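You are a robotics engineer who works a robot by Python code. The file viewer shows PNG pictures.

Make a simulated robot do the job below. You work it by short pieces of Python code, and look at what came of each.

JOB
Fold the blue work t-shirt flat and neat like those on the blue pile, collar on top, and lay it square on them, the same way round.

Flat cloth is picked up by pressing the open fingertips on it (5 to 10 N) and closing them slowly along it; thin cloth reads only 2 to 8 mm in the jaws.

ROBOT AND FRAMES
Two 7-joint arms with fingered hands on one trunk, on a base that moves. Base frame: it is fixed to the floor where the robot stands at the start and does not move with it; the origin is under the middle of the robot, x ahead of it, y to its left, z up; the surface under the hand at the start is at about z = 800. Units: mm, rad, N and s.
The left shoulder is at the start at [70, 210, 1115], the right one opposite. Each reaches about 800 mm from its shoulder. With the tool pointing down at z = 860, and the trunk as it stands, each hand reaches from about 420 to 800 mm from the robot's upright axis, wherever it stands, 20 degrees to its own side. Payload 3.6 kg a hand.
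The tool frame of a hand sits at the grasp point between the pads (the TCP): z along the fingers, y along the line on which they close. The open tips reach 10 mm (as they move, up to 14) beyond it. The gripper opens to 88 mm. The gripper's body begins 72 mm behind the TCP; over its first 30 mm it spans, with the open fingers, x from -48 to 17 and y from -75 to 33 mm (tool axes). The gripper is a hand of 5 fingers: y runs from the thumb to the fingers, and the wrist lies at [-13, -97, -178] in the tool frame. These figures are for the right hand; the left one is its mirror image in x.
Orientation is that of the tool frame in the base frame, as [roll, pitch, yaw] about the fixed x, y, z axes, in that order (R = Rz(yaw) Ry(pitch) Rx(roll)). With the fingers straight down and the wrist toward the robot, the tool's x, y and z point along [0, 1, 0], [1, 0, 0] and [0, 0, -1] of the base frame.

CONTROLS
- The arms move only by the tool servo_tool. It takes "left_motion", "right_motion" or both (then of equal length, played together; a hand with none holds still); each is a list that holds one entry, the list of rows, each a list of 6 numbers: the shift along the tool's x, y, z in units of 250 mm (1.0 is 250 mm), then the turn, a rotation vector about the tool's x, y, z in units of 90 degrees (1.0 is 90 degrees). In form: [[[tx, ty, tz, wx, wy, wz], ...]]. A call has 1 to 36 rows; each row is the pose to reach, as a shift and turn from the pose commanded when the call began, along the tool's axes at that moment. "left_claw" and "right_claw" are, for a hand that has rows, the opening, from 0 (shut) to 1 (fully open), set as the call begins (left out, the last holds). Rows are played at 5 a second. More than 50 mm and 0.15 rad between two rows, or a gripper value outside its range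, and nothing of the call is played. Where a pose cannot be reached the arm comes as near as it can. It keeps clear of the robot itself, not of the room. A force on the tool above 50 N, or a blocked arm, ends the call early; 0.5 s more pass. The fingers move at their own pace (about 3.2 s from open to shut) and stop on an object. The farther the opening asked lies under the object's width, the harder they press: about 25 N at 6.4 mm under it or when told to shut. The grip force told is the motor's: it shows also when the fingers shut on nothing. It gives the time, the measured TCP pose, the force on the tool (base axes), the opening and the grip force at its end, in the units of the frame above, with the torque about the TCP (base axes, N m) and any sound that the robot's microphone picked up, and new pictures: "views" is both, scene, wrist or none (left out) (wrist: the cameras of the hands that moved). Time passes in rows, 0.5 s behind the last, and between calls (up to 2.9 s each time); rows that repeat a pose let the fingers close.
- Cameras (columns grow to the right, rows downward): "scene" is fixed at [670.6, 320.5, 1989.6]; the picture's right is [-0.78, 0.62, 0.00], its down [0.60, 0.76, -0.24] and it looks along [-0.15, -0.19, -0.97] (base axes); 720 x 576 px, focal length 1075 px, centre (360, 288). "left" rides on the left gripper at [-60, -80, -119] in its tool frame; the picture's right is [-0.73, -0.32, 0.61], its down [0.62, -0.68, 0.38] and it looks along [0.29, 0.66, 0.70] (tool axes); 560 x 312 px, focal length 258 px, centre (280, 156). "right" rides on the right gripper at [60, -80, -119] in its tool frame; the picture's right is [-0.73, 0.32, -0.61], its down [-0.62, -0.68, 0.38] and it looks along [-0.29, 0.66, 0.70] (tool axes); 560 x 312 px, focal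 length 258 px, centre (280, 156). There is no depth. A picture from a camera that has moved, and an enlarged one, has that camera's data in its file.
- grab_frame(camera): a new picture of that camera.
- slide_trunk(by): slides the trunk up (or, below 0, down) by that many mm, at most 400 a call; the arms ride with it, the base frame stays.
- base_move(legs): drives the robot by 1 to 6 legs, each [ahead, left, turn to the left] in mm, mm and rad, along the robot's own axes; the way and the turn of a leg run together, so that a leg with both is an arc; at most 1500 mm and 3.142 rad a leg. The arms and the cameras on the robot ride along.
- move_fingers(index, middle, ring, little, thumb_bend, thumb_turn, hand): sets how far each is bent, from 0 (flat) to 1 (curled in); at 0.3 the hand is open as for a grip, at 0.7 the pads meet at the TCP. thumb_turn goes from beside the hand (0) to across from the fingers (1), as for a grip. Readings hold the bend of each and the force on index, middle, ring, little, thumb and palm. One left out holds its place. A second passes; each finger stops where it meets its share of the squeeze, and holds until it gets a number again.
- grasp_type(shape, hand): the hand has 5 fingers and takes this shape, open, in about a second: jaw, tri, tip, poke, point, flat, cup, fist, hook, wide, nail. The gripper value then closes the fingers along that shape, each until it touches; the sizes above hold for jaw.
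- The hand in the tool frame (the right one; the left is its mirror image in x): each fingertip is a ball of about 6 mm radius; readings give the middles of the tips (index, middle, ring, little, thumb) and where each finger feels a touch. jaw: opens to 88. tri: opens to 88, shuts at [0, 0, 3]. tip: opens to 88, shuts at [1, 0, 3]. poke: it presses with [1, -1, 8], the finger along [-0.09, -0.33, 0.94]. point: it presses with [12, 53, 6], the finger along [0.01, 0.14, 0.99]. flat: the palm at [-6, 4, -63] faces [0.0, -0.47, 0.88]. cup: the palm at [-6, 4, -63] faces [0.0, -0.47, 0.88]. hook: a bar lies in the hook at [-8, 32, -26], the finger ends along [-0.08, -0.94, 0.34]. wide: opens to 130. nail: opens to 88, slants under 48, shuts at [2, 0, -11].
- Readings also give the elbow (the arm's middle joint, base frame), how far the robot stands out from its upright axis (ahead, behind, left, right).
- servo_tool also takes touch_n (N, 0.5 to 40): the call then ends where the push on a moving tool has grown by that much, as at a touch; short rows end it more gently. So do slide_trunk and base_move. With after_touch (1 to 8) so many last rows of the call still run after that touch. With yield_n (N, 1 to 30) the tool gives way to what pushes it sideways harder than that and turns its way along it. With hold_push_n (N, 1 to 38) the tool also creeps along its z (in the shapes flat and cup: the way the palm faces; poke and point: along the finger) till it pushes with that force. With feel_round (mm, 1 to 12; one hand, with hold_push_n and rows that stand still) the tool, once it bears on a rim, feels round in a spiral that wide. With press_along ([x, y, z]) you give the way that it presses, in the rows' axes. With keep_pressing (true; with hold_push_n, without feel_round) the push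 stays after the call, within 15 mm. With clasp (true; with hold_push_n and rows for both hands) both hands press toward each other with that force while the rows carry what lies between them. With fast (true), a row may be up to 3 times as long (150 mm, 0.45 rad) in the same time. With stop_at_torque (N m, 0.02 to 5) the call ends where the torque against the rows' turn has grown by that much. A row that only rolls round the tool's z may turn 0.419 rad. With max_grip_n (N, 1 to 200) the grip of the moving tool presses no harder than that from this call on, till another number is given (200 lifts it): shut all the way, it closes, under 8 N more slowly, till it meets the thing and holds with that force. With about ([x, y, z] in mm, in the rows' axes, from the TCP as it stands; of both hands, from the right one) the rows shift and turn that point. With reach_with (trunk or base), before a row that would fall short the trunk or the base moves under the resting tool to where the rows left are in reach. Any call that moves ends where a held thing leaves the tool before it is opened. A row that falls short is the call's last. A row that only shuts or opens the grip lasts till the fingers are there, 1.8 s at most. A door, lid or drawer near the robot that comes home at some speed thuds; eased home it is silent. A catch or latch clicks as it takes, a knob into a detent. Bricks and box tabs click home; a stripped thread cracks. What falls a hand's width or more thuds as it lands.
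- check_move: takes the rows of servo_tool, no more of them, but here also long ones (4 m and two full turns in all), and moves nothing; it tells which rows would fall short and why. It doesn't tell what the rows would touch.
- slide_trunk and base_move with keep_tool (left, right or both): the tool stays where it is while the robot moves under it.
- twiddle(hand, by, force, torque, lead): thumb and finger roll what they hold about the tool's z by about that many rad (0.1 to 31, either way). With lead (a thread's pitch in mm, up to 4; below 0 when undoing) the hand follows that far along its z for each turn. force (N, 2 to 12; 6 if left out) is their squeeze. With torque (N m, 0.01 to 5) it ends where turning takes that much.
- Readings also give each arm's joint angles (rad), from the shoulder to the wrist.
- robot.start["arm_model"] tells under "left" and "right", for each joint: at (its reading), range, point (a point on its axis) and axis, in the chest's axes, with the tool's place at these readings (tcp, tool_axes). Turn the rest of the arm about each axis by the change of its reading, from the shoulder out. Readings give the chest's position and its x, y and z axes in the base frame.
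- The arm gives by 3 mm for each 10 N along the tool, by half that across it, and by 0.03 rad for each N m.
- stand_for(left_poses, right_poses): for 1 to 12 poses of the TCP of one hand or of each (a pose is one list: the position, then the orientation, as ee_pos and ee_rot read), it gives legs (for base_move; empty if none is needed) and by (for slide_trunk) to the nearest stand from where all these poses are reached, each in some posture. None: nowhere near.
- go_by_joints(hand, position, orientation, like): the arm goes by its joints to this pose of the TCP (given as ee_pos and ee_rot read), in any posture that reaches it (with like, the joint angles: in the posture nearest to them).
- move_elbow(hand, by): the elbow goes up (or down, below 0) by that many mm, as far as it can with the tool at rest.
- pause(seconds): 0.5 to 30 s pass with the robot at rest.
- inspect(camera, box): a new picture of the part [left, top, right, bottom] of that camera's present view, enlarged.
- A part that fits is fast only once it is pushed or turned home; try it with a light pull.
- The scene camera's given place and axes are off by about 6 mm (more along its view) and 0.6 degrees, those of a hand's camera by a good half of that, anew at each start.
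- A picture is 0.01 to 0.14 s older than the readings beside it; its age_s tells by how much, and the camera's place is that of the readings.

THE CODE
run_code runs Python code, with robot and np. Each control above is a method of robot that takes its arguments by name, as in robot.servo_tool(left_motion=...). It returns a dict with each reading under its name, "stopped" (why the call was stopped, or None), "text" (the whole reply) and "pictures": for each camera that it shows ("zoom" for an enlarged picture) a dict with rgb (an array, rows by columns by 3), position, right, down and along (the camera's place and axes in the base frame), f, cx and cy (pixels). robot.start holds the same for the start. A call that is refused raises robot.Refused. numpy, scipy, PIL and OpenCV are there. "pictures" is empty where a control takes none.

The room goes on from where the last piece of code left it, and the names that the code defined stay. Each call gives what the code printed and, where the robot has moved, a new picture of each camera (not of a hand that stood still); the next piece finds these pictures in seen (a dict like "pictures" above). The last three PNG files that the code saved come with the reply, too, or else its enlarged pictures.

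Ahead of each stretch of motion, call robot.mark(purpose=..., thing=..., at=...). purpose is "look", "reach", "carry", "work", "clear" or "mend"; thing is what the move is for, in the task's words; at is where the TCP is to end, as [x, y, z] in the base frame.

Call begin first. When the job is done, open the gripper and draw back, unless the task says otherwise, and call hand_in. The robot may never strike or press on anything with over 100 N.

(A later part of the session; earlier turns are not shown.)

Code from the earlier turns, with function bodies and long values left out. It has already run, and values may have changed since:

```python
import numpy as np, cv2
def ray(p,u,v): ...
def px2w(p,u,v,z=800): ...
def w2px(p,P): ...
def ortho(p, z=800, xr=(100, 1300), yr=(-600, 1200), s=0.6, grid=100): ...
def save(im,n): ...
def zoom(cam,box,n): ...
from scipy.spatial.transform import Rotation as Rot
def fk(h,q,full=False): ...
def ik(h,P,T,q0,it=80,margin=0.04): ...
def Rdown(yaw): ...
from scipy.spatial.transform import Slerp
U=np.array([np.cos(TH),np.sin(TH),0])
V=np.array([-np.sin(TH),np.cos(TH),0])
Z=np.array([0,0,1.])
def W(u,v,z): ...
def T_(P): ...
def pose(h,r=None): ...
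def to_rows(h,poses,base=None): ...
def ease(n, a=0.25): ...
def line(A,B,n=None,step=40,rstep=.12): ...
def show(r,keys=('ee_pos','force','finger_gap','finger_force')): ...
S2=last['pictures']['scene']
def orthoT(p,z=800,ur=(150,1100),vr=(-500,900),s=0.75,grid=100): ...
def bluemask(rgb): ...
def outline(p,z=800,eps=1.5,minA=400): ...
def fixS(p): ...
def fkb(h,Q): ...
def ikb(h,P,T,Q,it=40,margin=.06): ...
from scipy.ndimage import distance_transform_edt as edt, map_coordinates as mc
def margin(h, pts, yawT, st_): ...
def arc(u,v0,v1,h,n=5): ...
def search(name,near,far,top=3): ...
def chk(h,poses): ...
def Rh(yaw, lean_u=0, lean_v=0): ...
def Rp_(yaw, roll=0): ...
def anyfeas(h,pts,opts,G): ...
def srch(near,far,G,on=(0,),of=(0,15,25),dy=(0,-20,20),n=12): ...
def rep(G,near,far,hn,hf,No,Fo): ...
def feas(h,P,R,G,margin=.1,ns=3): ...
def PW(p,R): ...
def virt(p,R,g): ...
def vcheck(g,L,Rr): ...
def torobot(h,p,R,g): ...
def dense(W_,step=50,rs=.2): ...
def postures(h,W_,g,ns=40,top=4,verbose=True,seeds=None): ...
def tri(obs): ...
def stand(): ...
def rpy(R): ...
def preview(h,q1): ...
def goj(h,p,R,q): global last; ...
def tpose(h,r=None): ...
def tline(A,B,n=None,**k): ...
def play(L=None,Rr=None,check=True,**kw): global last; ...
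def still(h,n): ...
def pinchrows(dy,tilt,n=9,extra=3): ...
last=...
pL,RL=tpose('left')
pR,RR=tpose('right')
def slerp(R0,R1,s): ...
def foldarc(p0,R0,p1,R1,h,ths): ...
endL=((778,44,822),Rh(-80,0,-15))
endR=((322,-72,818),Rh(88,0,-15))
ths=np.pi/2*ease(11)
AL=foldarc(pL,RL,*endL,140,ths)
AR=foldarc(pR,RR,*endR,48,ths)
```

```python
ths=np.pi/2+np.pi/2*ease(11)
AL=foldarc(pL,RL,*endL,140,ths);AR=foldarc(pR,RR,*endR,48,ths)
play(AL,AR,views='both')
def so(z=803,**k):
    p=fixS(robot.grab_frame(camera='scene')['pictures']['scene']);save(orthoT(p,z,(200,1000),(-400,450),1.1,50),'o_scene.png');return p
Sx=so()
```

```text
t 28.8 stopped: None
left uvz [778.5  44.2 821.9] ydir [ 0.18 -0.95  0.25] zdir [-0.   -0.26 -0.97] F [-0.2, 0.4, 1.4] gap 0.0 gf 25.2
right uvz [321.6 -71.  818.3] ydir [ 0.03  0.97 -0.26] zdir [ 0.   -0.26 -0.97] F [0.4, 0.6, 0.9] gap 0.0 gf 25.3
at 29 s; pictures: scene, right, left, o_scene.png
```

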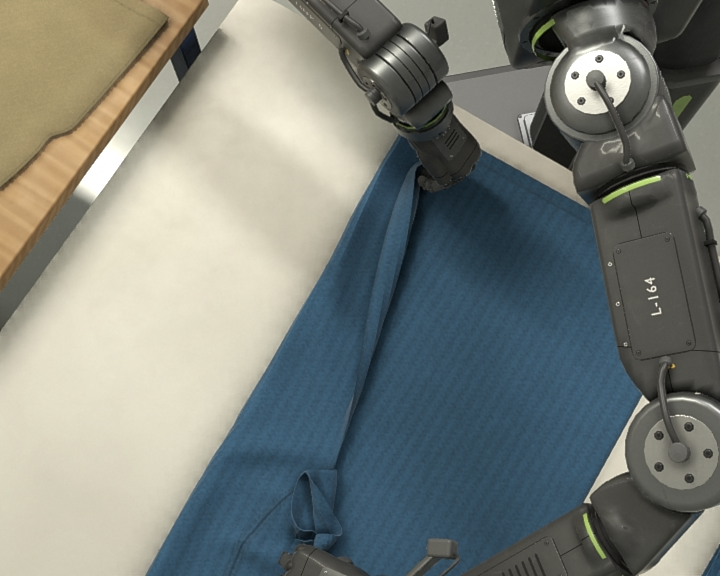

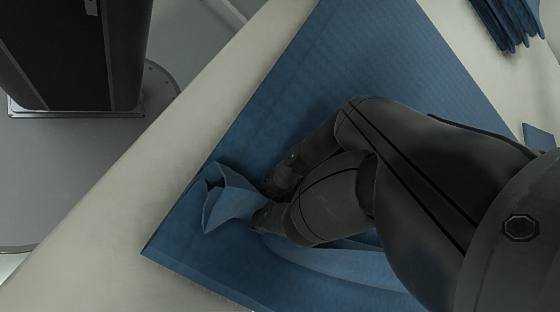

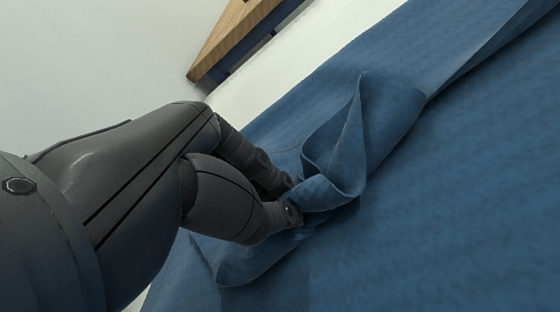

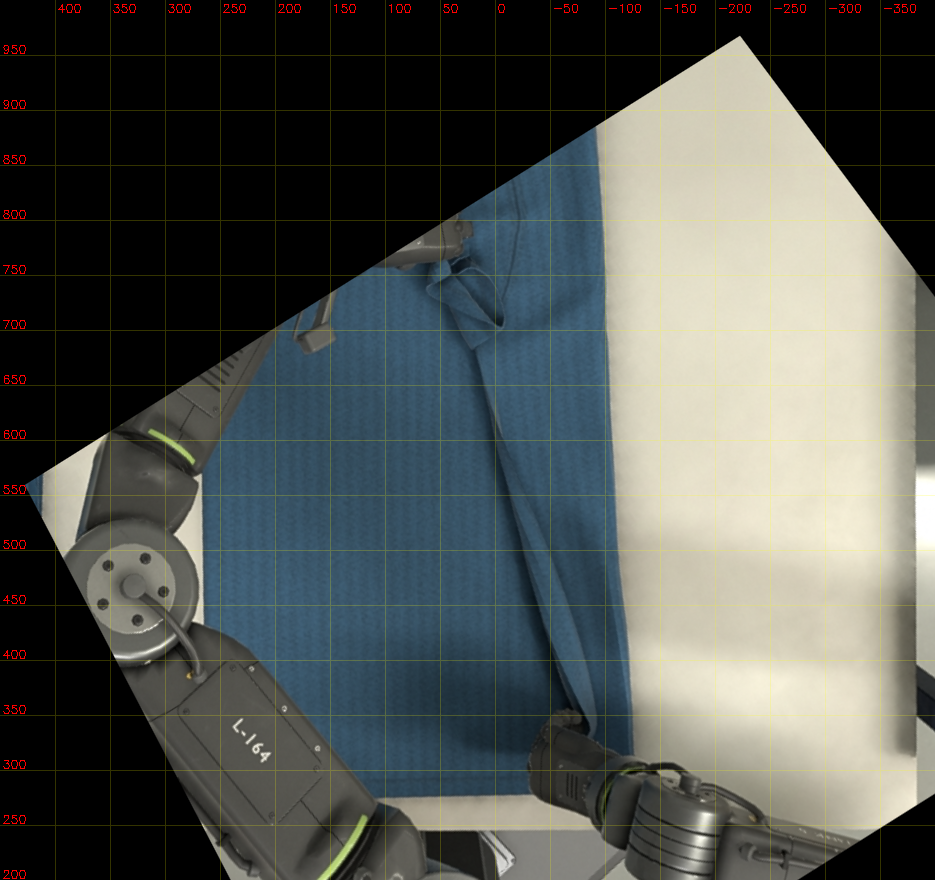

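```python
def edge_v(p,us,v0,v1,z=803):
    # scan along v from v0 (table) to v1 (cloth); first blue
    out=[];m=cv2.GaussianBlur(p['rgb'].astype('f4'),(0,0),.6);b=(m[...,2]-m[...,0])/(m.sum(-1)+20)
    for u in us:
        vs=np.linspace(v0,v1,int(abs(v1-v0)*2)+1);uv,a=w2px(p,u*U+vs[:,None]*V+z*Z)
        s=mc(b,[uv[:,1]-.5,uv[:,0]-.5],order=1,cval=-1);i=np.where(s>.08)[0]
        out.append((u,float(vs[i[0]].round(1)) if len(i) else None))
    return out
def edge_u(p,vs,u0,u1,z=803):
    out=[];m=cv2.GaussianBlur(p['rgb'].astype('f4'),(0,0),.6);b=(m[...,2]-m[...,0])/(m.sum(-1)+20)
    for v in vs:
        us=np.linspace(u0,u1,int(abs(u1-u0)*2)+1);uv,a=w2px(p,us[:,None]*U+v*V+z*Z)
        s=mc(b,[uv[:,1]-.5,uv[:,0]-.5],order=1,cval=-1);i=np.where(s>.08)[0]
        out.append((v,float(us[i[0]].round(1)) if len(i) else None))
    return out
print('left edge before',edge_v(fixS(S2),[290,450,500,560,640],300,200));print('now',edge_v(Sx,[290,450,500,560,640],300,200))
print('hem before',edge_u(fixS(S2),[-100,0,50,100],250,320));print('now',edge_u(Sx,[-100,0,50,100],250,320))
print('fold',edge_v(Sx,range(340,881,60),-200,0))
zz=zoom('right',[490,100,560,160],'z1.png')
for o in outline(zz,802,3,300): print([b for a,b in o])
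zz=zoom('left',[130,200,330,312],'z2.png')
for o in outline(zz,803,3,300): print([b for a,b in o])
```

```text
left edge before [(290, 267.0), (450, 268.0), (500, 268.0), (560, 268.0), (640, 268.5)]
now [(290, None), (450, 263.5), (500, 264.0), (560, 265.0), (640, 228.0)]
hem before [(-100, 277.0), (0, 276.5), (50, 276.0), (100, 276.5)]
now [(-100, None), (0, 278.5), (50, 277.0), (100, 260.5)]
fold [(340, -124.0), (400, -120.5), (460, -114.5), (520, -109.5), (580, -106.5), (640, -103.0), (700, -100.0), (760, -98.5), (820, -95.5), (880, -90.5)]
[(509.0, 154.0), (511.0, 151.0), (513.0, 153.0), (520.0, 160.0), (530.0, 165.0), (533.0, 169.0), (538.0, 172.0), (541.0, 176.0), (554.0, 186.0), (551.0, 186.0), (537.0, 176.0), (520.0, 162.0), (513.0, 158.0)]
[(716.0, 349.0), (727.0, 349.0), (732.0, 352.0), (729.0, 348.0), (734.0, 347.0), (738.0, 351.0), (739.0, 355.0), (733.0, 360.0)]
[(683.0, 327.0), (693.0, 286.0), (715.0, 297.0), (711.0, 296.0), (707.0, 304.0), (714.0, 311.0), (717.0, 308.0), (716.0, 312.0), (710.0, 310.0), (704.0, 316.0), (705.0, 320.0), (697.0, 320.0), (704.0, 329.0), (702.0, 332.0), (706.0, 338.0), (707.0, 343.0), (694.0, 337.0)]
[(483.0, 190.0), (492.0, 160.0), (575.0, 215.0), (583.0, 221.0), (624.0, 248.0), (644.0, 259.0), (643.0, 260.0), (639.0, 257.0), (642.0, 265.0), (640.0, 267.0), (638.0, 264.0), (640.0, 266.0), (638.0, 261.0), (630.0, 259.0), (634.0, 263.0), (635.0, 267.0), (628.0, 260.0), (625.0, 261.0), (629.0, 268.0), (627.0, 268.0), (624.0, 261.0), (622.0, 262.0), (620.0, 257.0), (619.0, 262.0), (615.0, 261.0), (618.0, 266.0), (615.0, 269.0), (612.0, 266.0), (607.0, 268.0), (604.0, 265.0), (603.0, 269.0), (598.0, 263.0), (595.0, 263.0), (597.0, 265.0), (593.0, 267.0), (589.0, 261.0), (592.0, 264.0), (593.0, 261.0), (590.0, 258.0), (589.0, 260.0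), (583.0, 258.0), (583.0, 261.0), (581.0, 258.0), (579.0, 260.0), (574.0, 257.0), (573.0, 260.0), (576.0, 267.0), (573.0, 266.0), (572.0, 263.0), (570.0, 264.0), (567.0, 261.0), (568.0, 267.0), (562.0, 268.0)]
[(1063.0, -62.0), (1055.0, -56.0), (1058.0, -55.0), (982.0, 44.0), (952.0, 33.0), (955.0, 57.0), (769.0, 99.0), (757.0, 40.0), (790.0, 23.0), (786.0, 30.0), (779.0, 38.0), (778.0, 43.0), (779.0, 48.0), (787.0, 49.0), (789.0, 47.0), (793.0, 45.0), (807.0, 43.0), (815.0, 47.0), (820.0, 47.0), (832.0, 42.0), (840.0, 36.0), (854.0, 30.0), (934.0, -19.0), (940.0, -18.0), (948.0, -35.0), (953.0, -41.0), (954.0, -51.0), (962.0, -57.0), (962.0, -64.0), (966.0, -64.0), (971.0, -69.0), (965.0, -67.0), (972.0, -75.0), (982.0, -78.0), (977.0, -70.0), (981.0, -72.0), (983.0, -64.0), (989.0, -70.0), (997.0, -73.0), (989.0, -64.0), (999.0, -69.0), (999.0, -65.0), (1007.0, -66.0), (1002.0, -59.0), (1009.0, -64.0), (1008.0, -59.0), (1014.0, -62.0), (1013.0, -64.0), (1013.0, -58.0), (1030.0, -66.0), (1020.0, -59.0), (1028.0, -57.0), (1035.0, -60.0), (1033.0, -57.0), (1043.0, -64.0), (1040.0, -56.0), (1053.0, -63.0), (1046.0, -57.0), (1046.0, -53.0), (1053.0, -58.0), (1055.0, -56.0), (1060.0, -62.0)]
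at 29 s; pictures: z1.png, z2.png
```

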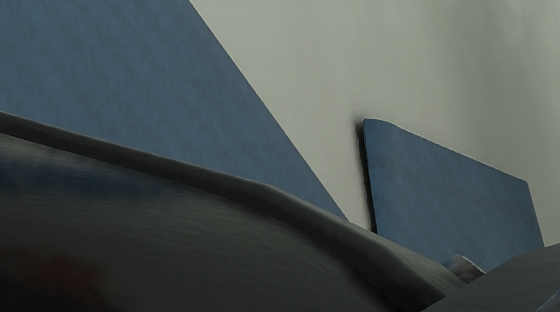

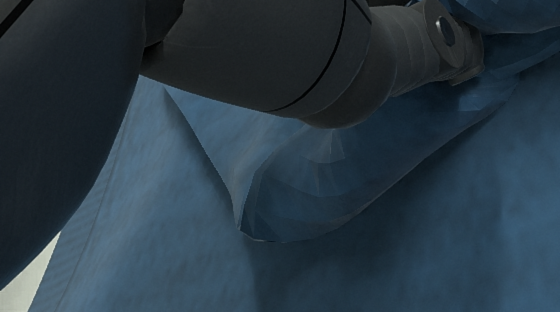

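```python
from scipy.interpolate import CubicSpline, PchipInterpolator
def spline(keys,n=None,step=30,rstep=.11):
    P=np.array([k[0] for k in keys],float);Rs=Rot.from_matrix([k[1] for k in keys])
    d=np.r_[0,np.cumsum(np.maximum(np.linalg.norm(np.diff(P,axis=0),axis=1)/step,(Rs[:-1].inv()*Rs[1:]).magnitude()/rstep)+1e-6)]
    if n is None:n=int(np.ceil(d[-1]*1.25))
    s=np.clip(ease(n)*d[-1],0,d[-1]);cs=PchipInterpolator(d,P);sl=Slerp(d,Rs)
    return [(cs(x),sl(x).as_matrix()) for x in s]
robot.mark(purpose="mend",thing="blue work t-shirt, right fold too far in at the sleeve",at=list(map(float,W(780,-5,825))))
play(spline([tpose('left'),((779,10,875),Rh(-80,0,-10)),((780,-60,912),Rh(-80,0,-5)),((782,-138,900),Rh(-80,0,0))],12),views='both')
Sx=so();print(edge_v(Sx,range(340,881,60),-200,0))
```

```text
t 31.7 stopped: None
left uvz [ 781.3 -138.5  900.4] ydir [ 0.17 -0.99  0.01] zdir [-0.   -0.01 -1.  ] F [0.5, -0.2, -0.1] gap 0.0 gf 25.3
right uvz [321.8 -71.4 818.3] ydir [ 0.03  0.97 -0.26] zdir [ 0.   -0.26 -0.97] F [0.1, 0.5, 0.9] gap 0.0 gf 25.1
[(340, -124.5), (400, -121.5), (460, -116.5), (520, -114.0), (580, -113.5), (640, -114.5), (700, -150.0), (760, -162.0), (820, -26.0), (880, -107.0)]
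at 32 s; pictures: scene, left, o_scene.png
```

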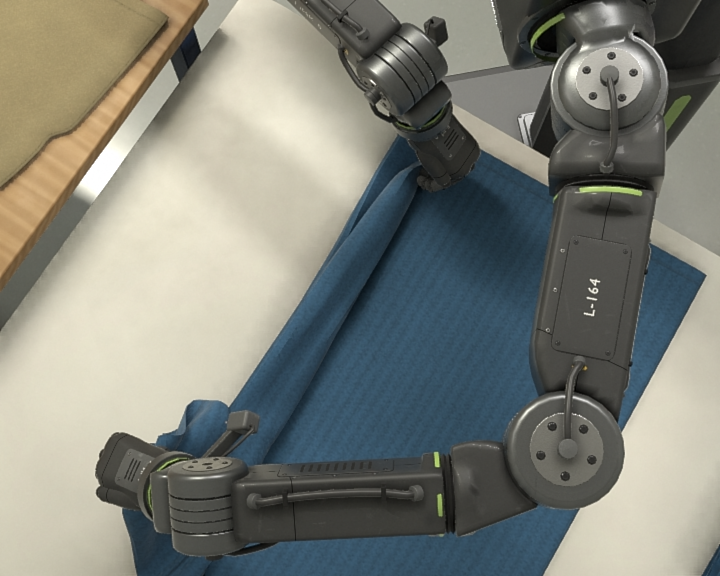

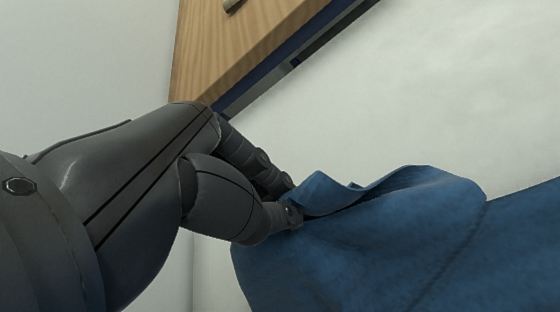

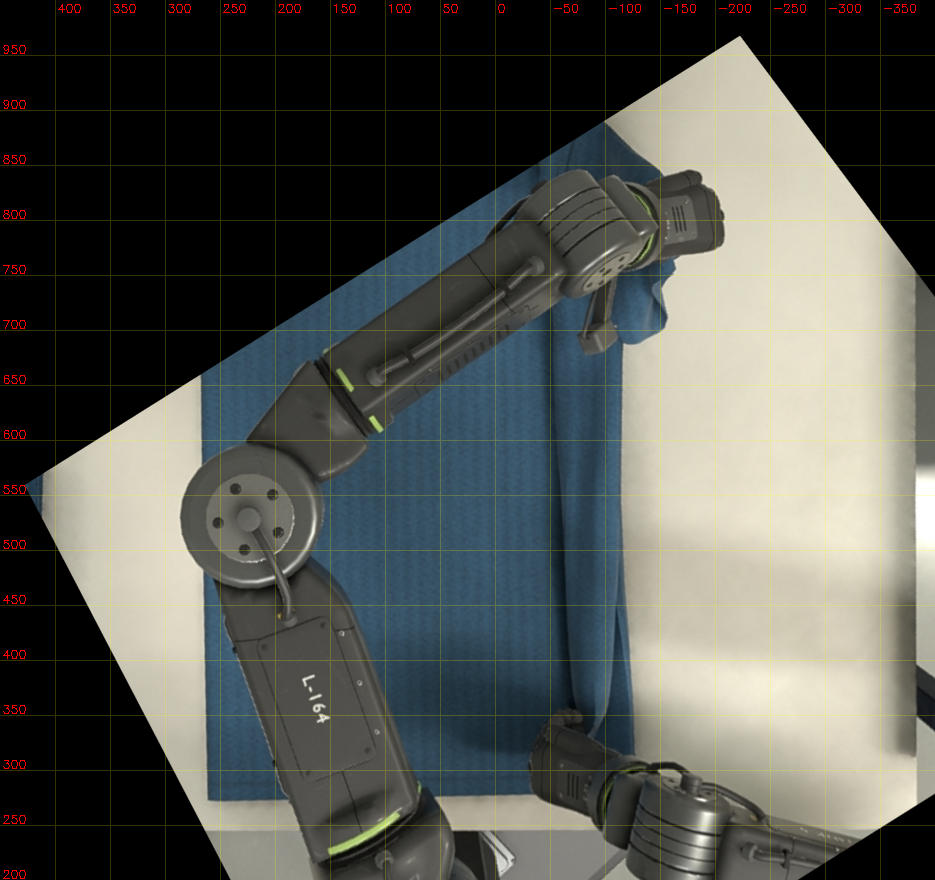

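```python
play(spline([tpose('left'),((784,-165,925),Rh(-78,0,3)),((786,-195,925),Rh(-76,0,6))],5),views='both')
Sx=so();print(edge_v(Sx,range(340,881,60),-250,0))
```

```text
t 33.3 stopped: None
left uvz [ 785.5 -195.   925.1] ydir [ 0.24 -0.97 -0.1 ] zdir [ 0.    0.1  -0.99] F [-0.4, 0.0, -0.4] gap 0.0 gf 25.3
right uvz [321.8 -71.3 818.3] ydir [ 0.03  0.97 -0.26] zdir [ 0.   -0.26 -0.97] F [0.8, 0.3, 0.7] gap 0.0 gf 25.2
[(340, -125.0), (400, -124.5), (460, -132.5), (520, -147.0), (580, -158.5), (640, -168.5), (700, -220.0), (760, -64.5), (820, -129.5), (880, -189.0)]
at 33 s; pictures: scene, left, o_scene.png
```

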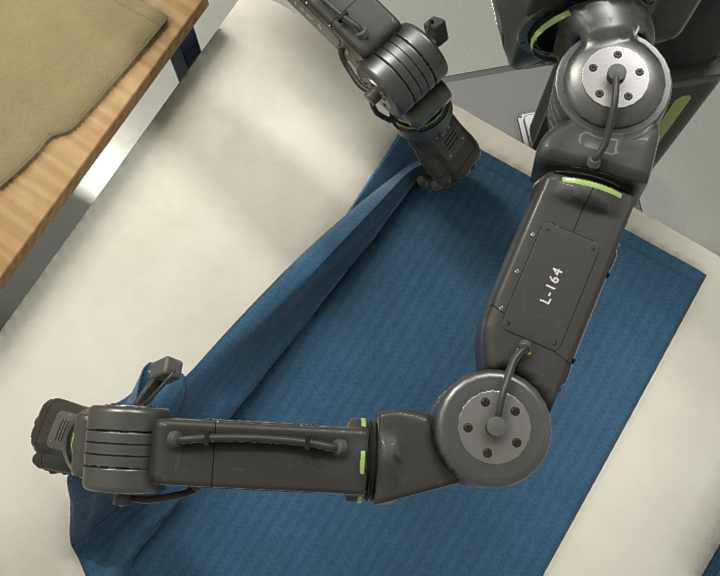

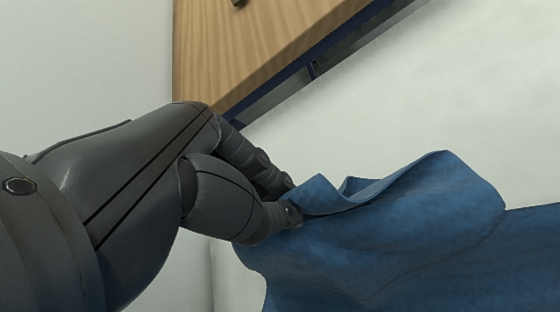

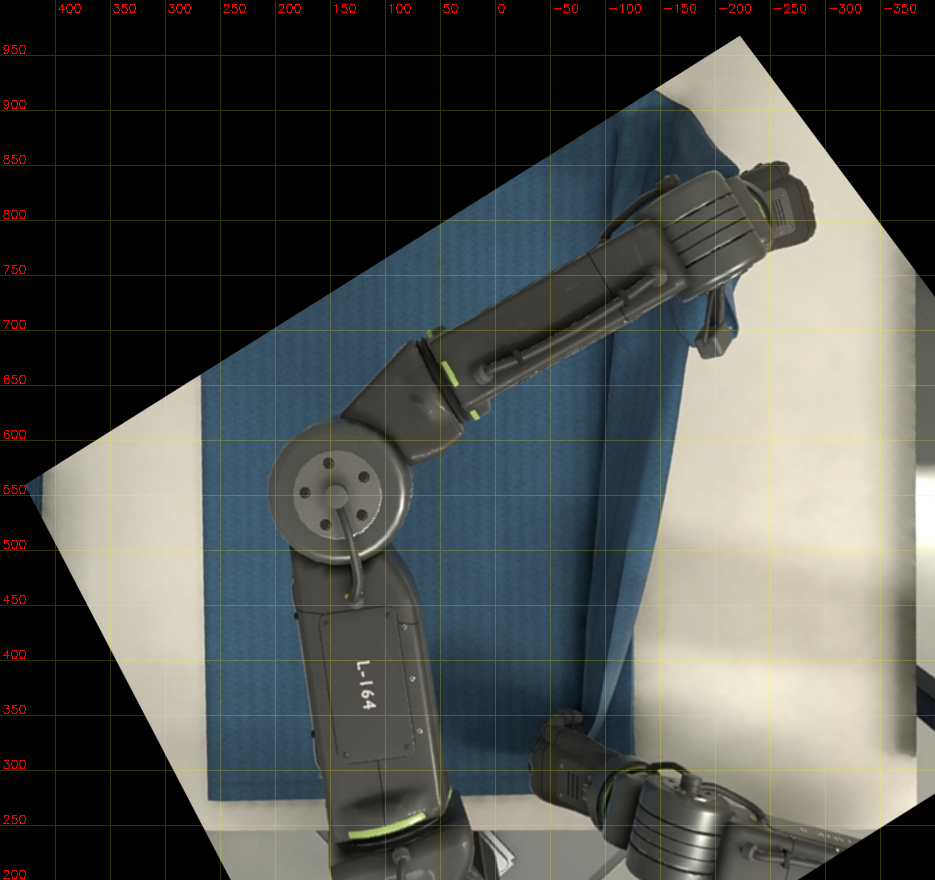

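```python
robot.mark(purpose="work",thing="blue work t-shirt, fold the right side in",at=list(map(float,W(782,0,824))))
play(spline([tpose('left'),((785,-185,895),Rh(-77,0,3)),((784,-125,893),Rh(-80,0,-5)),((783,-60,880),Rh(-84,0,-15)),((782,-15,848),Rh(-87,0,-24)),((782,0,825),Rh(-88,0,-28))],16),views='both')
Sx=so();print(edge_v(Sx,range(340,881,60),-250,0))
```

```text
t 38.2 stopped: None
left uvz [7.818e+02 4.000e-01 8.261e+02] ydir [ 0.04 -0.89  0.46] zdir [-0.   -0.46 -0.89] F [0.2, -0.3, 0.9] gap 0.0 gf 24.9
right uvz [321.8 -71.3 818.3] ydir [ 0.03  0.97 -0.26] zdir [ 0.   -0.26 -0.97] F [0.4, 0.3, 0.5] gap 0.0 gf 25.4
[(340, -125.0), (400, -125.0), (460, -124.0), (520, -124.0), (580, -123.0), (640, -122.0), (700, -119.5), (760, -117.5), (820, -114.0), (880, -111.0)]
at 38 s; pictures: scene, left, o_scene.png
```

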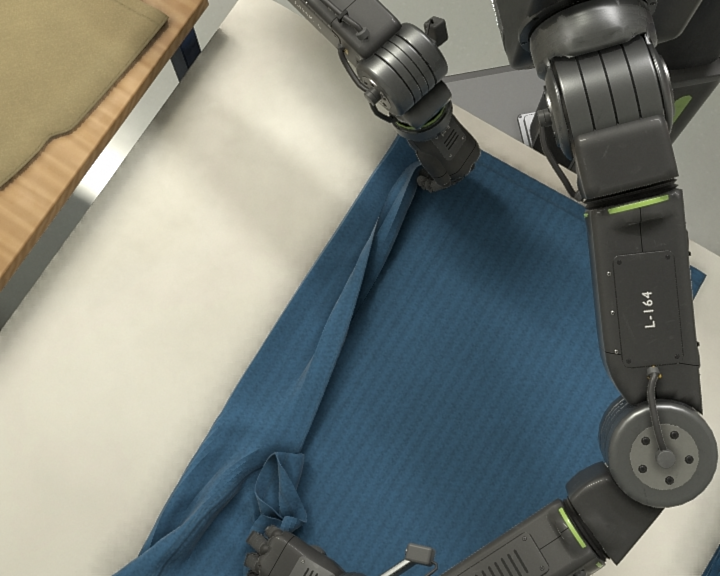

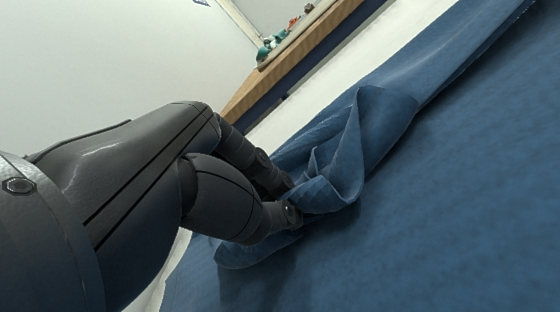

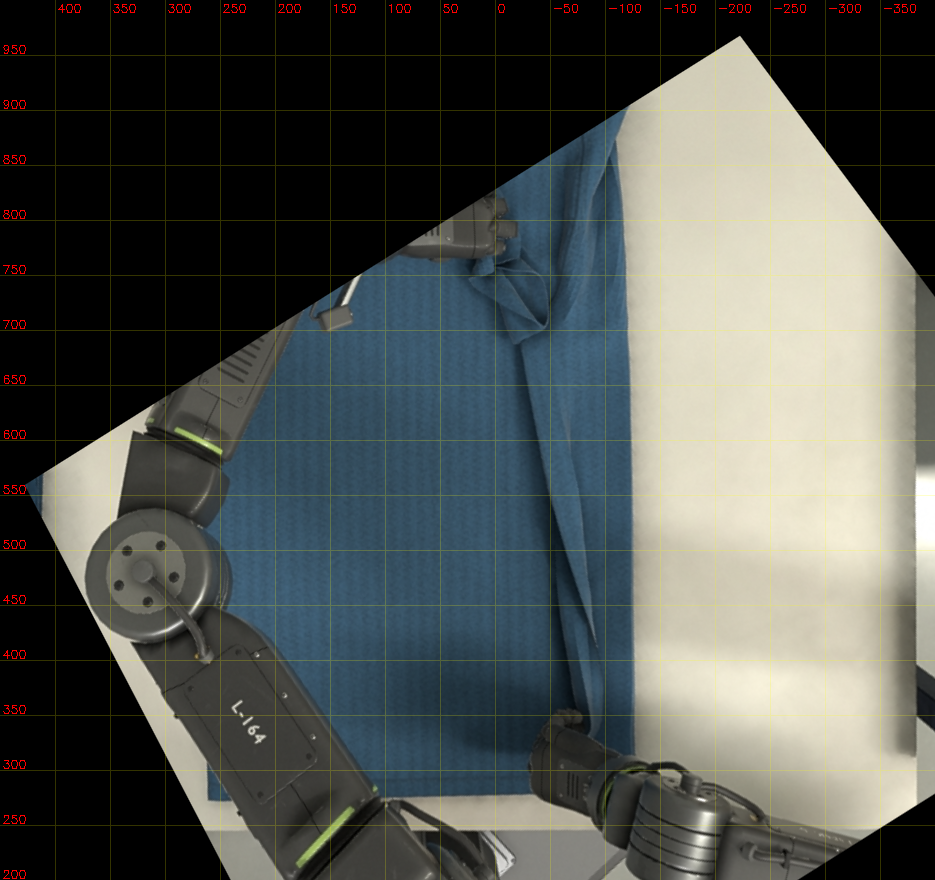

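```python
robot.mark(purpose="clear",thing="blue work t-shirt, right flap",at=list(map(float,W(840,-90,960))))
KL=spline([tpose('left'),((782,10,830),Rh(-88,0,-15)),((782,24,838),Rh(-88,0,-4))],7)
KR=spline([tpose('right'),((322,-60,820),Rh(88,0,-8)),((322,-48,826),Rh(88,0,0))],7)
KL+=spline([KL[-1],((790,25,900),Rh(-80)),((830,-20,960),Rh(-60)),((850,-80,965),Rh(-55))],9)
KR+=spline([KR[-1],((322,-50,880),Rh(88)),((326,-85,925),Rh(88)),((330,-115,930),Rh(88))],9)
play(KL,KR,left_claw=.4,right_claw=.4,views='both')
Sx=so();print(edge_v(Sx,range(300,881,60),-250,0))
```

```text
t 42.1 stopped: None
left uvz [850.  -79.7 964.9] ydir [ 0.57 -0.82  0.01] zdir [ 0. -0. -1.] F [-0.4, -0.3, 0.0] gap 35.6 gf 0.0
right uvz [ 329.8 -114.2  930.2] ydir [0.04 1.   0.  ] zdir [-0.  0. -1.] F [-0.5, -0.8, -0.5] gap 35.2 gf 0.0
[(300, -121.0), (360, -123.5), (420, -124.0), (480, -124.5), (540, -124.0), (600, -122.5), (660, -121.0), (720, -118.5), (780, -116.5), (840, -111.5)]
at 42 s; pictures: scene, right, left, o_scene.png
```

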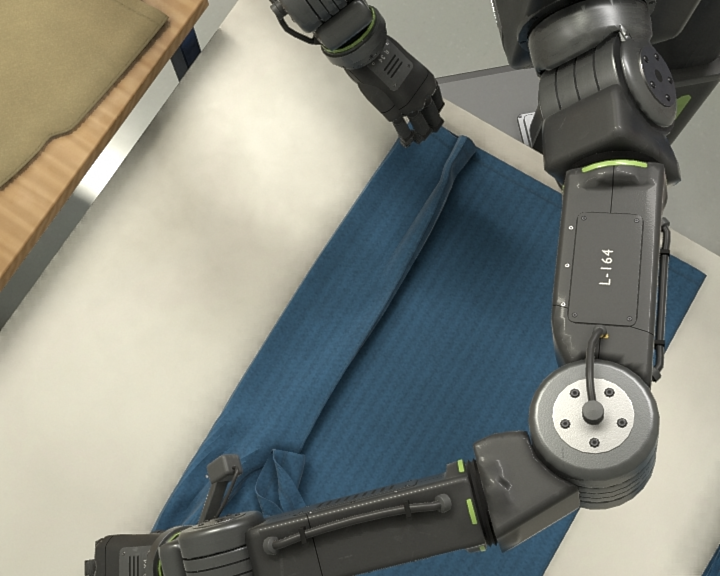

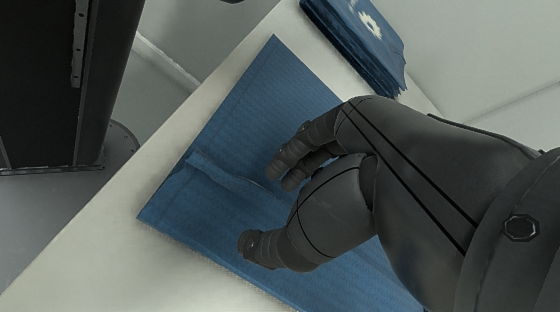

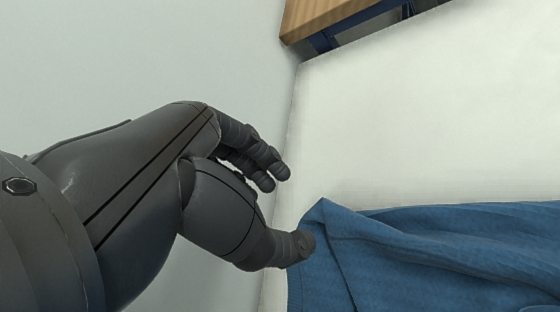

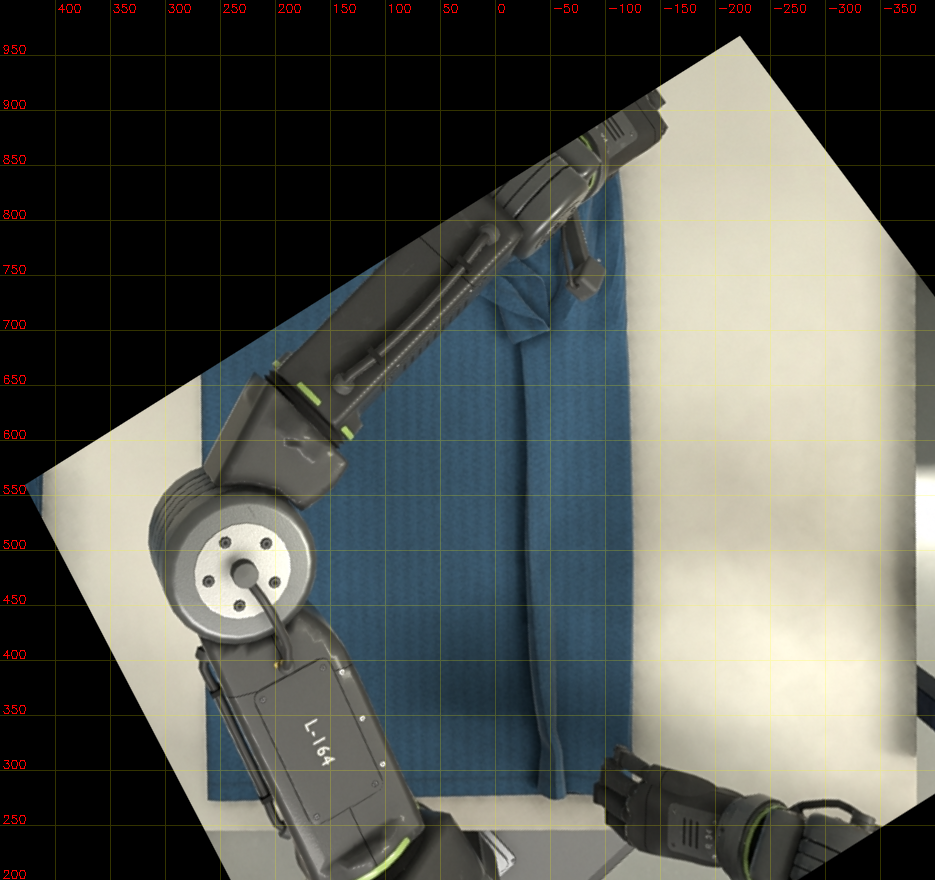

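```python
za=zoom('left',[280,170,532,312],'z1.png')
save(orthoT(robot.inspect(camera='left',box=[260,150,560,312])['pictures']['zoom'],806,(700,1020),(-220,60),2.4,50),'o.png')
zb=zoom('scene',[130,400,350,576],'z2.png')
```

```text
at 42 s; pictures: z1.png, o.png, z2.png
```

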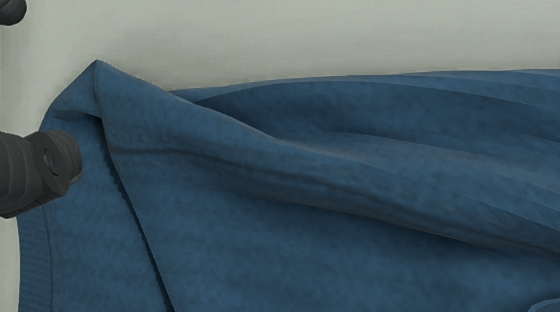

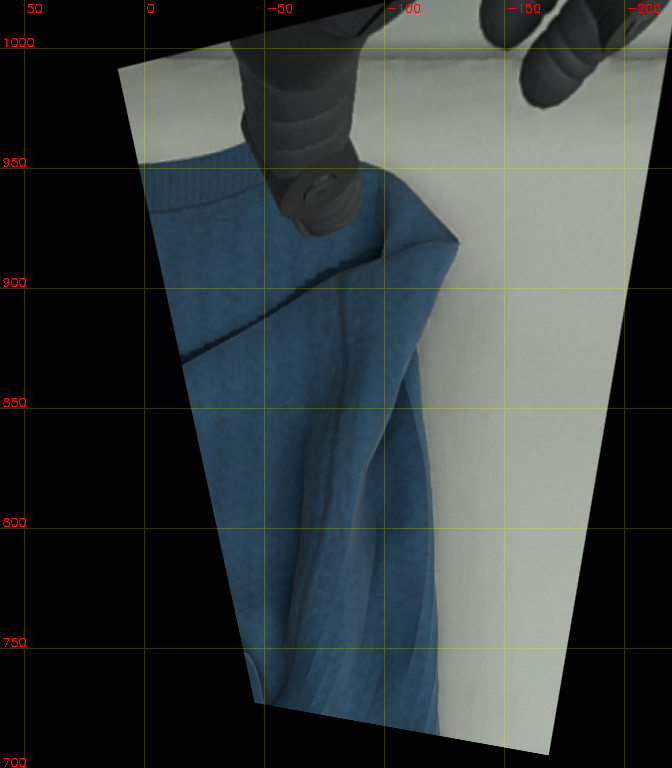

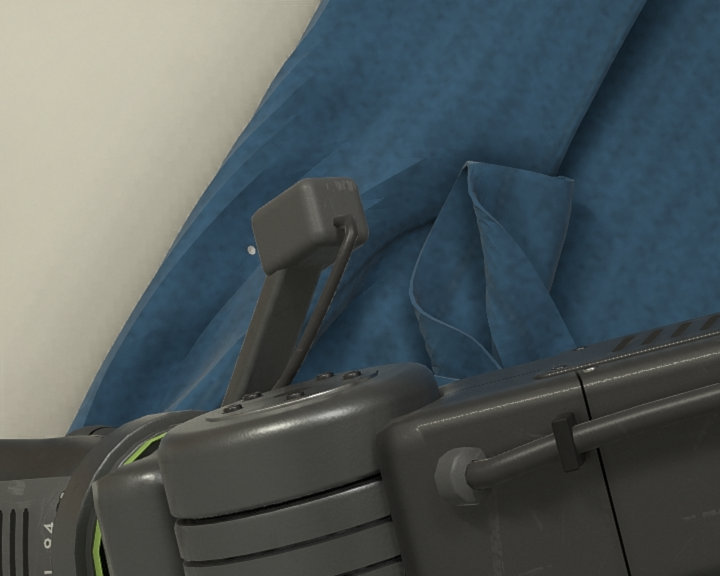

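```python
g=stand();print(g)
for yw,ro in [(-90,0),(-90,10),(-90,18),(-80,5),(-75,0),(-70,8),(-65,0)]:
    Fp=[tpose('left'),((880,-111,850),Rp_(yw,ro)),((880,-111,805),Rp_(yw,ro)),((880,-185,1040),Rp_(yw,ro+8)),((880,-110,950),Rp_(yw,ro+5)),((880,-55,820),Rot.from_rotvec([np.radians(-20),0,0]).as_matrix()@Rp_(yw,ro+5))]
    print(yw,ro,end=' ');postures('left',Fp,g,top=1,seeds=[last['left_joint angles']])
Np=[tpose('right'),((320,-112,805),Rp_(90)),((320,-185,1040),Rp_(90)),((320,-110,950),Rp_(90)),((320,-55,820),Rh(90,0,-25))]
postures('right',Np,g,top=1,seeds=[last['right_joint angles']])
Fp=[((880,-111,850),Rp_(-80,8)),((880,-111,805),Rp_(-80,8)),((880,-185,1040),Rp_(-80,15)),((880,-110,950),Rp_(-80,12)),((880,-55,820),Rot.from_rotvec([np.radians(-20),0,0]).as_matrix()@Rp_(-80,12))]
vcheck(g,Fp,[Np[0]]+Np[1:])
```

```text
(np.float64(101.73804968688641), np.float64(-20.605078158275212), np.float64(-47.555496995858334), 1114.9)
-90 0 left err 0.268 mg 0.05 trav 7.6 [-0.79  1.9   0.59  1.32  2.02 -0.78 -0.27] -> [-1.1   1.74  0.63  1.26  2.81 -0.68 -1.61] elb [166. 493.  65.] minz 1125
-90 10 left err 0.220 mg 0.05 trav 7.6 [-0.79  1.9   0.59  1.32  2.02 -0.78 -0.27] -> [-1.1   1.71  0.63  1.33  2.81 -0.53 -1.71] elb [166. 493.  65.] minz 1121
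-90 18 left err 0.196 mg 0.05 trav 8.0 [-0.79  1.9   0.59  1.32  2.02 -0.78 -0.27] -> [-1.1   1.68  0.63  1.39  2.81 -0.39 -1.8 ] elb [166. 493.  65.] minz 1117
-80 5 left err 0.203 mg 0.05 trav 7.6 [-0.79  1.9   0.59  1.32  2.02 -0.78 -0.27] -> [-1.1   1.73  0.61  1.31  2.81 -0.49 -1.51] elb [166. 493.  65.] minz 1124
-75 0 left err 0.211 mg 0.05 trav 7.6 [-0.79  1.9   0.59  1.32  2.02 -0.78 -0.27] -> [-1.1   1.74  0.6   1.29  2.81 -0.52 -1.39] elb [166. 493.  65.] minz 1125
-70 8 left err 0.144 mg 0.05 trav 7.8 [-0.79  1.9   0.59  1.32  2.02 -0.78 -0.27] -> [-1.1   1.75  0.57  1.35  2.81 -0.32 -1.37] elb [166. 493.  65.] minz 1126
-65 0 left err 0.169 mg 0.05 trav 7.6 [-0.79  1.9   0.59  1.32  2.02 -0.78 -0.27] -> [-1.1   1.75  0.57  1.31  2.81 -0.41 -1.23] elb [166. 493.  65.] minz 1127
right err 0.000 mg 0.05 trav 6.3 [ 1.39  0.18 -1.46  2.11  1.76 -1.15 -0.49] -> [ 1.5  -0.28 -1.85  1.97  1.43 -1.16 -0.13] elb [370. 235. -50.] minz 998
(np.float64(101.73804968688641), np.float64(-20.605078158275212), np.float64(-47.555496995858334), 1114.9) 
    left hand would fall short: row 1, 2, 3, 5 (row 1: joint 1, 5 at its end (1 is at the shoulder); short by 14.0 mm and 0.052 rad; another posture of the arm reaches the last pose; with reach_with the robot looks for a place from which the rows are in reach)
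at 42 s; pictures: scene
```

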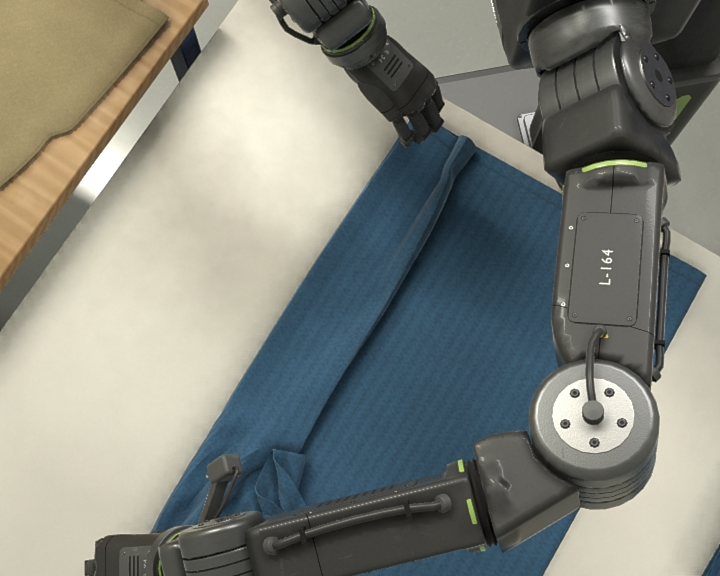

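```python
g=stand();show(last);print(last['left_joint angles'],last['right_joint angles'])
for yw,ro in [(-90,0),(-90,10),(-90,18),(-80,5),(-80,12),(-75,0),(-70,8),(-65,0)]:
    Fp=[((880,-111,900),Rp_(yw,ro)),((880,-111,805),Rp_(yw,ro)),((880,-185,1040),Rp_(yw,ro+8)),((880,-110,950),Rp_(yw,ro+5)),((880,-55,820),Rot.from_rotvec([np.radians(-20),0,0]).as_matrix()@Rp_(yw,ro+5))]
    print(yw,ro,end=' ');q,e,m=postures('left',Fp,g,top=1,seeds=[[1.5,1.3,-1.5,1.0,1.6,-.8,0],[1.2,1.3,-1.3,1.0,1.6,-.8,0],[1.8,1.3,-1.8,1.0,1.6,-.8,0]]);print('     j2 range',q[:,1].min().round(2),q[:,1].max().round(2),'j4 min',q[:,3].min().round(2))
    if (yw,ro)==(-80,5): qF=q
preview('left',qF[0])
```

```text
t 42.1 stopped: None
left uvz [850.  -79.7 964.9] ydir [ 0.57 -0.82  0.01] zdir [ 0. -0. -1.] F [-0.4, -0.3, 0.0] gap 35.6 gf 0.0
right uvz [ 329.8 -114.2  930.2] ydir [0.04 1.   0.  ] zdir [-0.  0. -1.] F [-0.5, -0.8, -0.5] gap 35.2 gf 0.0
[-0.77, 1.894, 0.586, 1.34, 1.997, -0.785, -0.253] [1.396, 0.171, -1.456, 2.112, 1.752, -1.148, -0.48]
-90 0 left err 0.075 mg 0.05 trav 8.6 [ 1.44  0.86 -1.38  0.37  2.08 -1.34 -1.33] -> [ 1.13  0.87 -1.06  0.08  2.42 -1.36 -1.85] elb [287. 423. -22.] minz 1035
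     j2 range 0.57 0.87 j4 min 0.08
-90 10 left err 0.001 mg 0.19 trav 6.8 [ 1.28  1.08 -1.18  0.86  1.87 -1.12 -1.16] -> [ 0.8   1.2  -0.99  0.84  2.57 -0.88 -1.78] elb [232. 466. -36.] minz 1035
     j2 range 0.94 1.25 j4 min 0.69
-90 18 left err 0.000 mg 0.15 trav 7.3 [ 1.24  1.18 -1.2   1.07  1.81 -0.95 -1.1 ] -> [ 0.72  1.29 -1.02  1.03  2.71 -0.64 -1.91] elb [206. 481. -36.] minz 1043
     j2 range 1.03 1.33 j4 min 0.94
-80 5 left err 0.001 mg 0.18 trav 6.9 [ 1.29  1.08 -1.2   0.87  1.84 -1.09 -0.94] -> [ 0.82  1.21 -1.02  0.86  2.53 -0.82 -1.55] elb [232. 467. -35.] minz 1038
     j2 range 0.92 1.25 j4 min 0.71
-80 12 left err 0.000 mg 0.26 trav 7.2 [ 1.27  1.16 -1.23  1.05  1.75 -0.96 -0.87] -> [ 0.77  1.29 -1.06  1.04  2.6  -0.61 -1.61] elb [212. 479. -34.] minz 1045
     j2 range 0.99 1.32 j4 min 0.92
-75 0 left err 0.001 mg 0.20 trav 7.0 [ 1.41  1.07 -1.42  0.8   2.   -1.07 -0.89] -> [ 0.97  1.2  -1.25  0.79  2.66 -0.86 -1.48] elb [239. 463. -22.] minz 1047
     j2 range 0.9 1.24 j4 min 0.62
-70 8 left err 0.001 mg 0.24 trav 7.1 [ 1.28  1.16 -1.25  1.07  1.68 -0.95 -0.62] -> [ 0.81  1.31 -1.11  1.08  2.5  -0.55 -1.33] elb [211. 479. -32.] minz 1048
     j2 range 0.97 1.33 j4 min 0.95
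-65 0 left err 0.001 mg 0.22 trav 7.2 [ 1.42  1.13 -1.47  0.96  1.89 -0.95 -0.6 ] -> [ 0.98  1.27 -1.31  0.95  2.64 -0.66 -1.28] elb [222. 474. -19.] minz 1057
     j2 range 0.94 1.3 j4 min 0.82
   [847. -79. 967.] wrist [ 802.    9. 1144.] elb [ 577.  193. 1179.]
   [879.  19. 969.] wrist [ 817.   99. 1144.] elb [ 558.  234. 1163.]
   [884.  75. 936.] wrist [ 823.  157. 1111.] elb [ 548.  255. 1128.]
   [879.  77. 890.] wrist [ 830.  167. 1065.] elb [ 550.  250. 1089.]
   [874.  32. 857.] wrist [ 841.  130. 1031.] elb [ 564.  221. 1060.]
   [873. -39. 857.] wrist [ 854.   62. 1032.] elb [ 585.  175. 1055.]
   [ 879. -111.  898.] wrist [ 860.  -16. 1076.] elb [ 603.  123. 1078.]
at 42 s; pictures: none, as the robot has not moved
```

```python
q,e,m=postures('left',[((875,-108,925),Rp_(-80,8)),((880,-111,805),Rp_(-80,8))],g,top=1,seeds=[[1.35,1.1,-1.3,1.0,1.8,-1.,-.9]])
robot.mark(purpose="reach",thing="blue work t-shirt, folded right edge at shoulder and hem",at=list(map(float,W(880,-111,811))))
goj('left',(875,-108,925),Rp_(-80,8),q[0])
pl=robot.inspect(camera='left',box=[260,143,560,310])['pictures']['zoom'];pr=robot.inspect(camera='right',box=[100,130,320,312])['pictures']['zoom']
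save(np.hstack([orthoT(pl,804,(760,1000),(-220,-20),2.4,50),orthoT(pr,804,(220,460),(-220,-20),2.4,50)]),'o.png')
print(edge_v(pl,range(800,941,20),-170,-60,804));print(edge_v(pr,range(280,361,20),-160,-60,804))
```

```text
left err 0.000 mg 0.36 trav 1.1 [ 1.37  1.16 -1.29  1.01  1.82 -1.06 -0.87] -> [ 1.13  1.03 -1.28  0.81  1.97 -0.86 -1.09] elb [215. 478. -21.] minz 1047
t 45.3 stopped: None
left uvz [ 875.  -107.5  924.8] ydir [ 0.17 -0.99 -0.  ] zdir [ 0.14  0.02 -0.99] F [0.7, -0.2, 0.1] gap 35.6 gf 0.1
right uvz [ 329.7 -114.5  930. ] ydir [0.04 1.   0.  ] zdir [-0.  0. -1.] F [-0.2, -0.6, -0.1] gap 35.2 gf 0.0
[1.325, 1.166, -1.204, 1.037, 1.778, -1.079, -0.846]
[(800, -122.0), (820, -120.5), (840, -118.5), (860, -116.0), (880, -117.0), (900, -125.0), (920, -133.0), (940, -114.5)]
[(280, -123.0), (300, -123.0), (320, -122.5), (340, -122.5), (360, -122.5)]
at 45 s; pictures: scene, left, o.png
```

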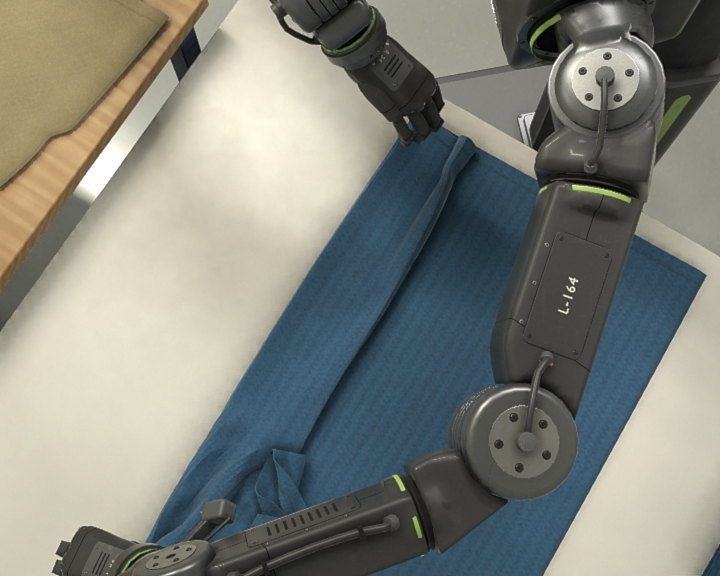

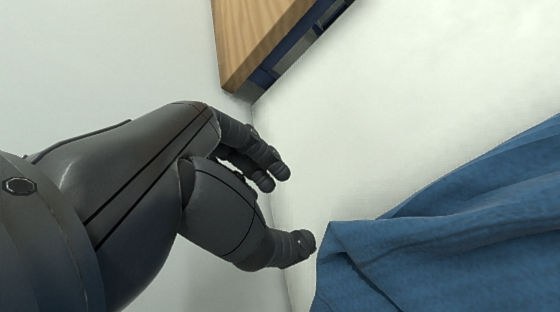

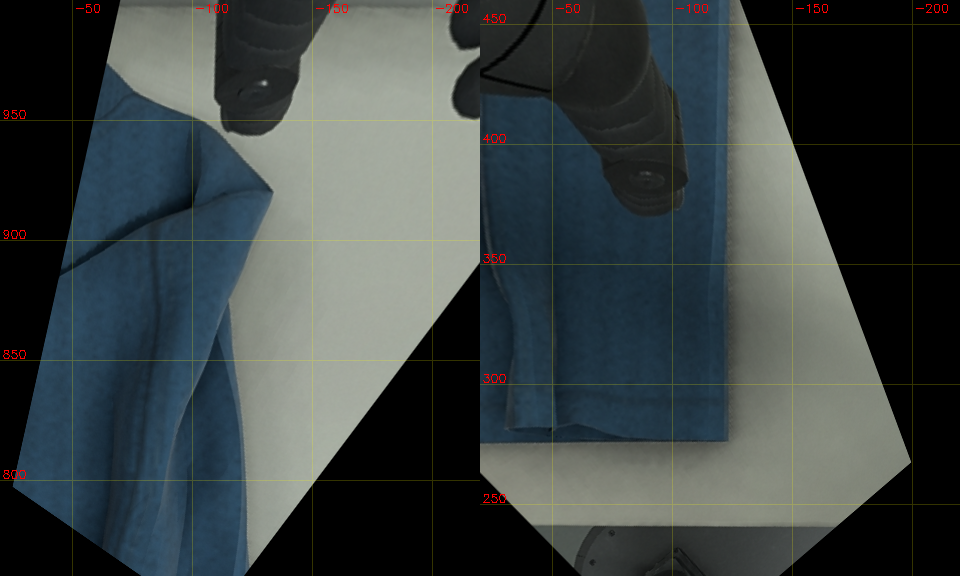

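```python
def tx(R,a): return R@Rot.from_rotvec([a,0,0]).as_matrix()
play(tline(tpose('left'),((874,-113,822),tx(Rp_(-82,8),.05)),7),tline(tpose('right'),((318,-112,821),tx(Rp_(90),-.07)),7))
last=robot.servo_tool(left_motion=still('left',7),right_motion=still('right',7),hold_push_n=6,views='wrist');show(last)
def balance():
    for h in('left','right'):
        F=np.array(last[h+'_force']);M=np.array(last[h+'_ft_torque']);P,R=pose(h)
        r=np.array([-M[1],M[0],0])/max(F[2],1)*1000;print(h,'centre of pressure in tool x,y',(R.T@r)[:2].round(1),last[h+'_fingertips'])
balance()
z=zoom('right',[170,130,370,290],'z1.png');z=zoom('left',[220,130,420,280],'z2.png')
```

```text
t 47.3 stopped: None
left uvz [ 873.5 -113.2  821.7] ydir [ 0.15 -0.99 -0.05] zdir [ 0.13  0.07 -0.99] F [0.8, -0.4, -0.4] gap 35.6 gf 0.2
right uvz [ 318.3 -112.6  820.8] ydir [0.   1.   0.06] zdir [ 0.    0.06 -1.  ] F [-0.2, 0.0, 0.1] gap 35.2 gf 0.2
t 49.3 stopped: None
left uvz [ 874.7 -112.4  812.4] ydir [ 0.15 -0.99 -0.05] zdir [ 0.13  0.07 -0.99] F [-0.6, 0.0, 6.6] gap 34.4 gf 0.0
right uvz [ 317.7 -111.7  811.6] ydir [0.   1.   0.06] zdir [ 0.01  0.06 -1.  ] F [0.4, -1.2, 7.7] gap 35.6 gf 0.1
left centre of pressure in tool x,y [-0.6 -5.4] [[-6.2, 22.8, 3.4], [9.1, 24.2, 2.2], [22.9, 24.1, 0.9], [36.2, 25.9, -9.6], [-0.2, -23.5, 2.5]]
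right centre of pressure in tool x,y [0.7 9.8] [[4.9, 23.2, 3.4], [-8.6, 23.1, 3.1], [-22.4, 24.4, 0.0], [-35.2, 25.7, -10.1], [-0.1, -23.7, 2.4]]
at 49 s; pictures: scene, right, left, z1.png, z2.png
```

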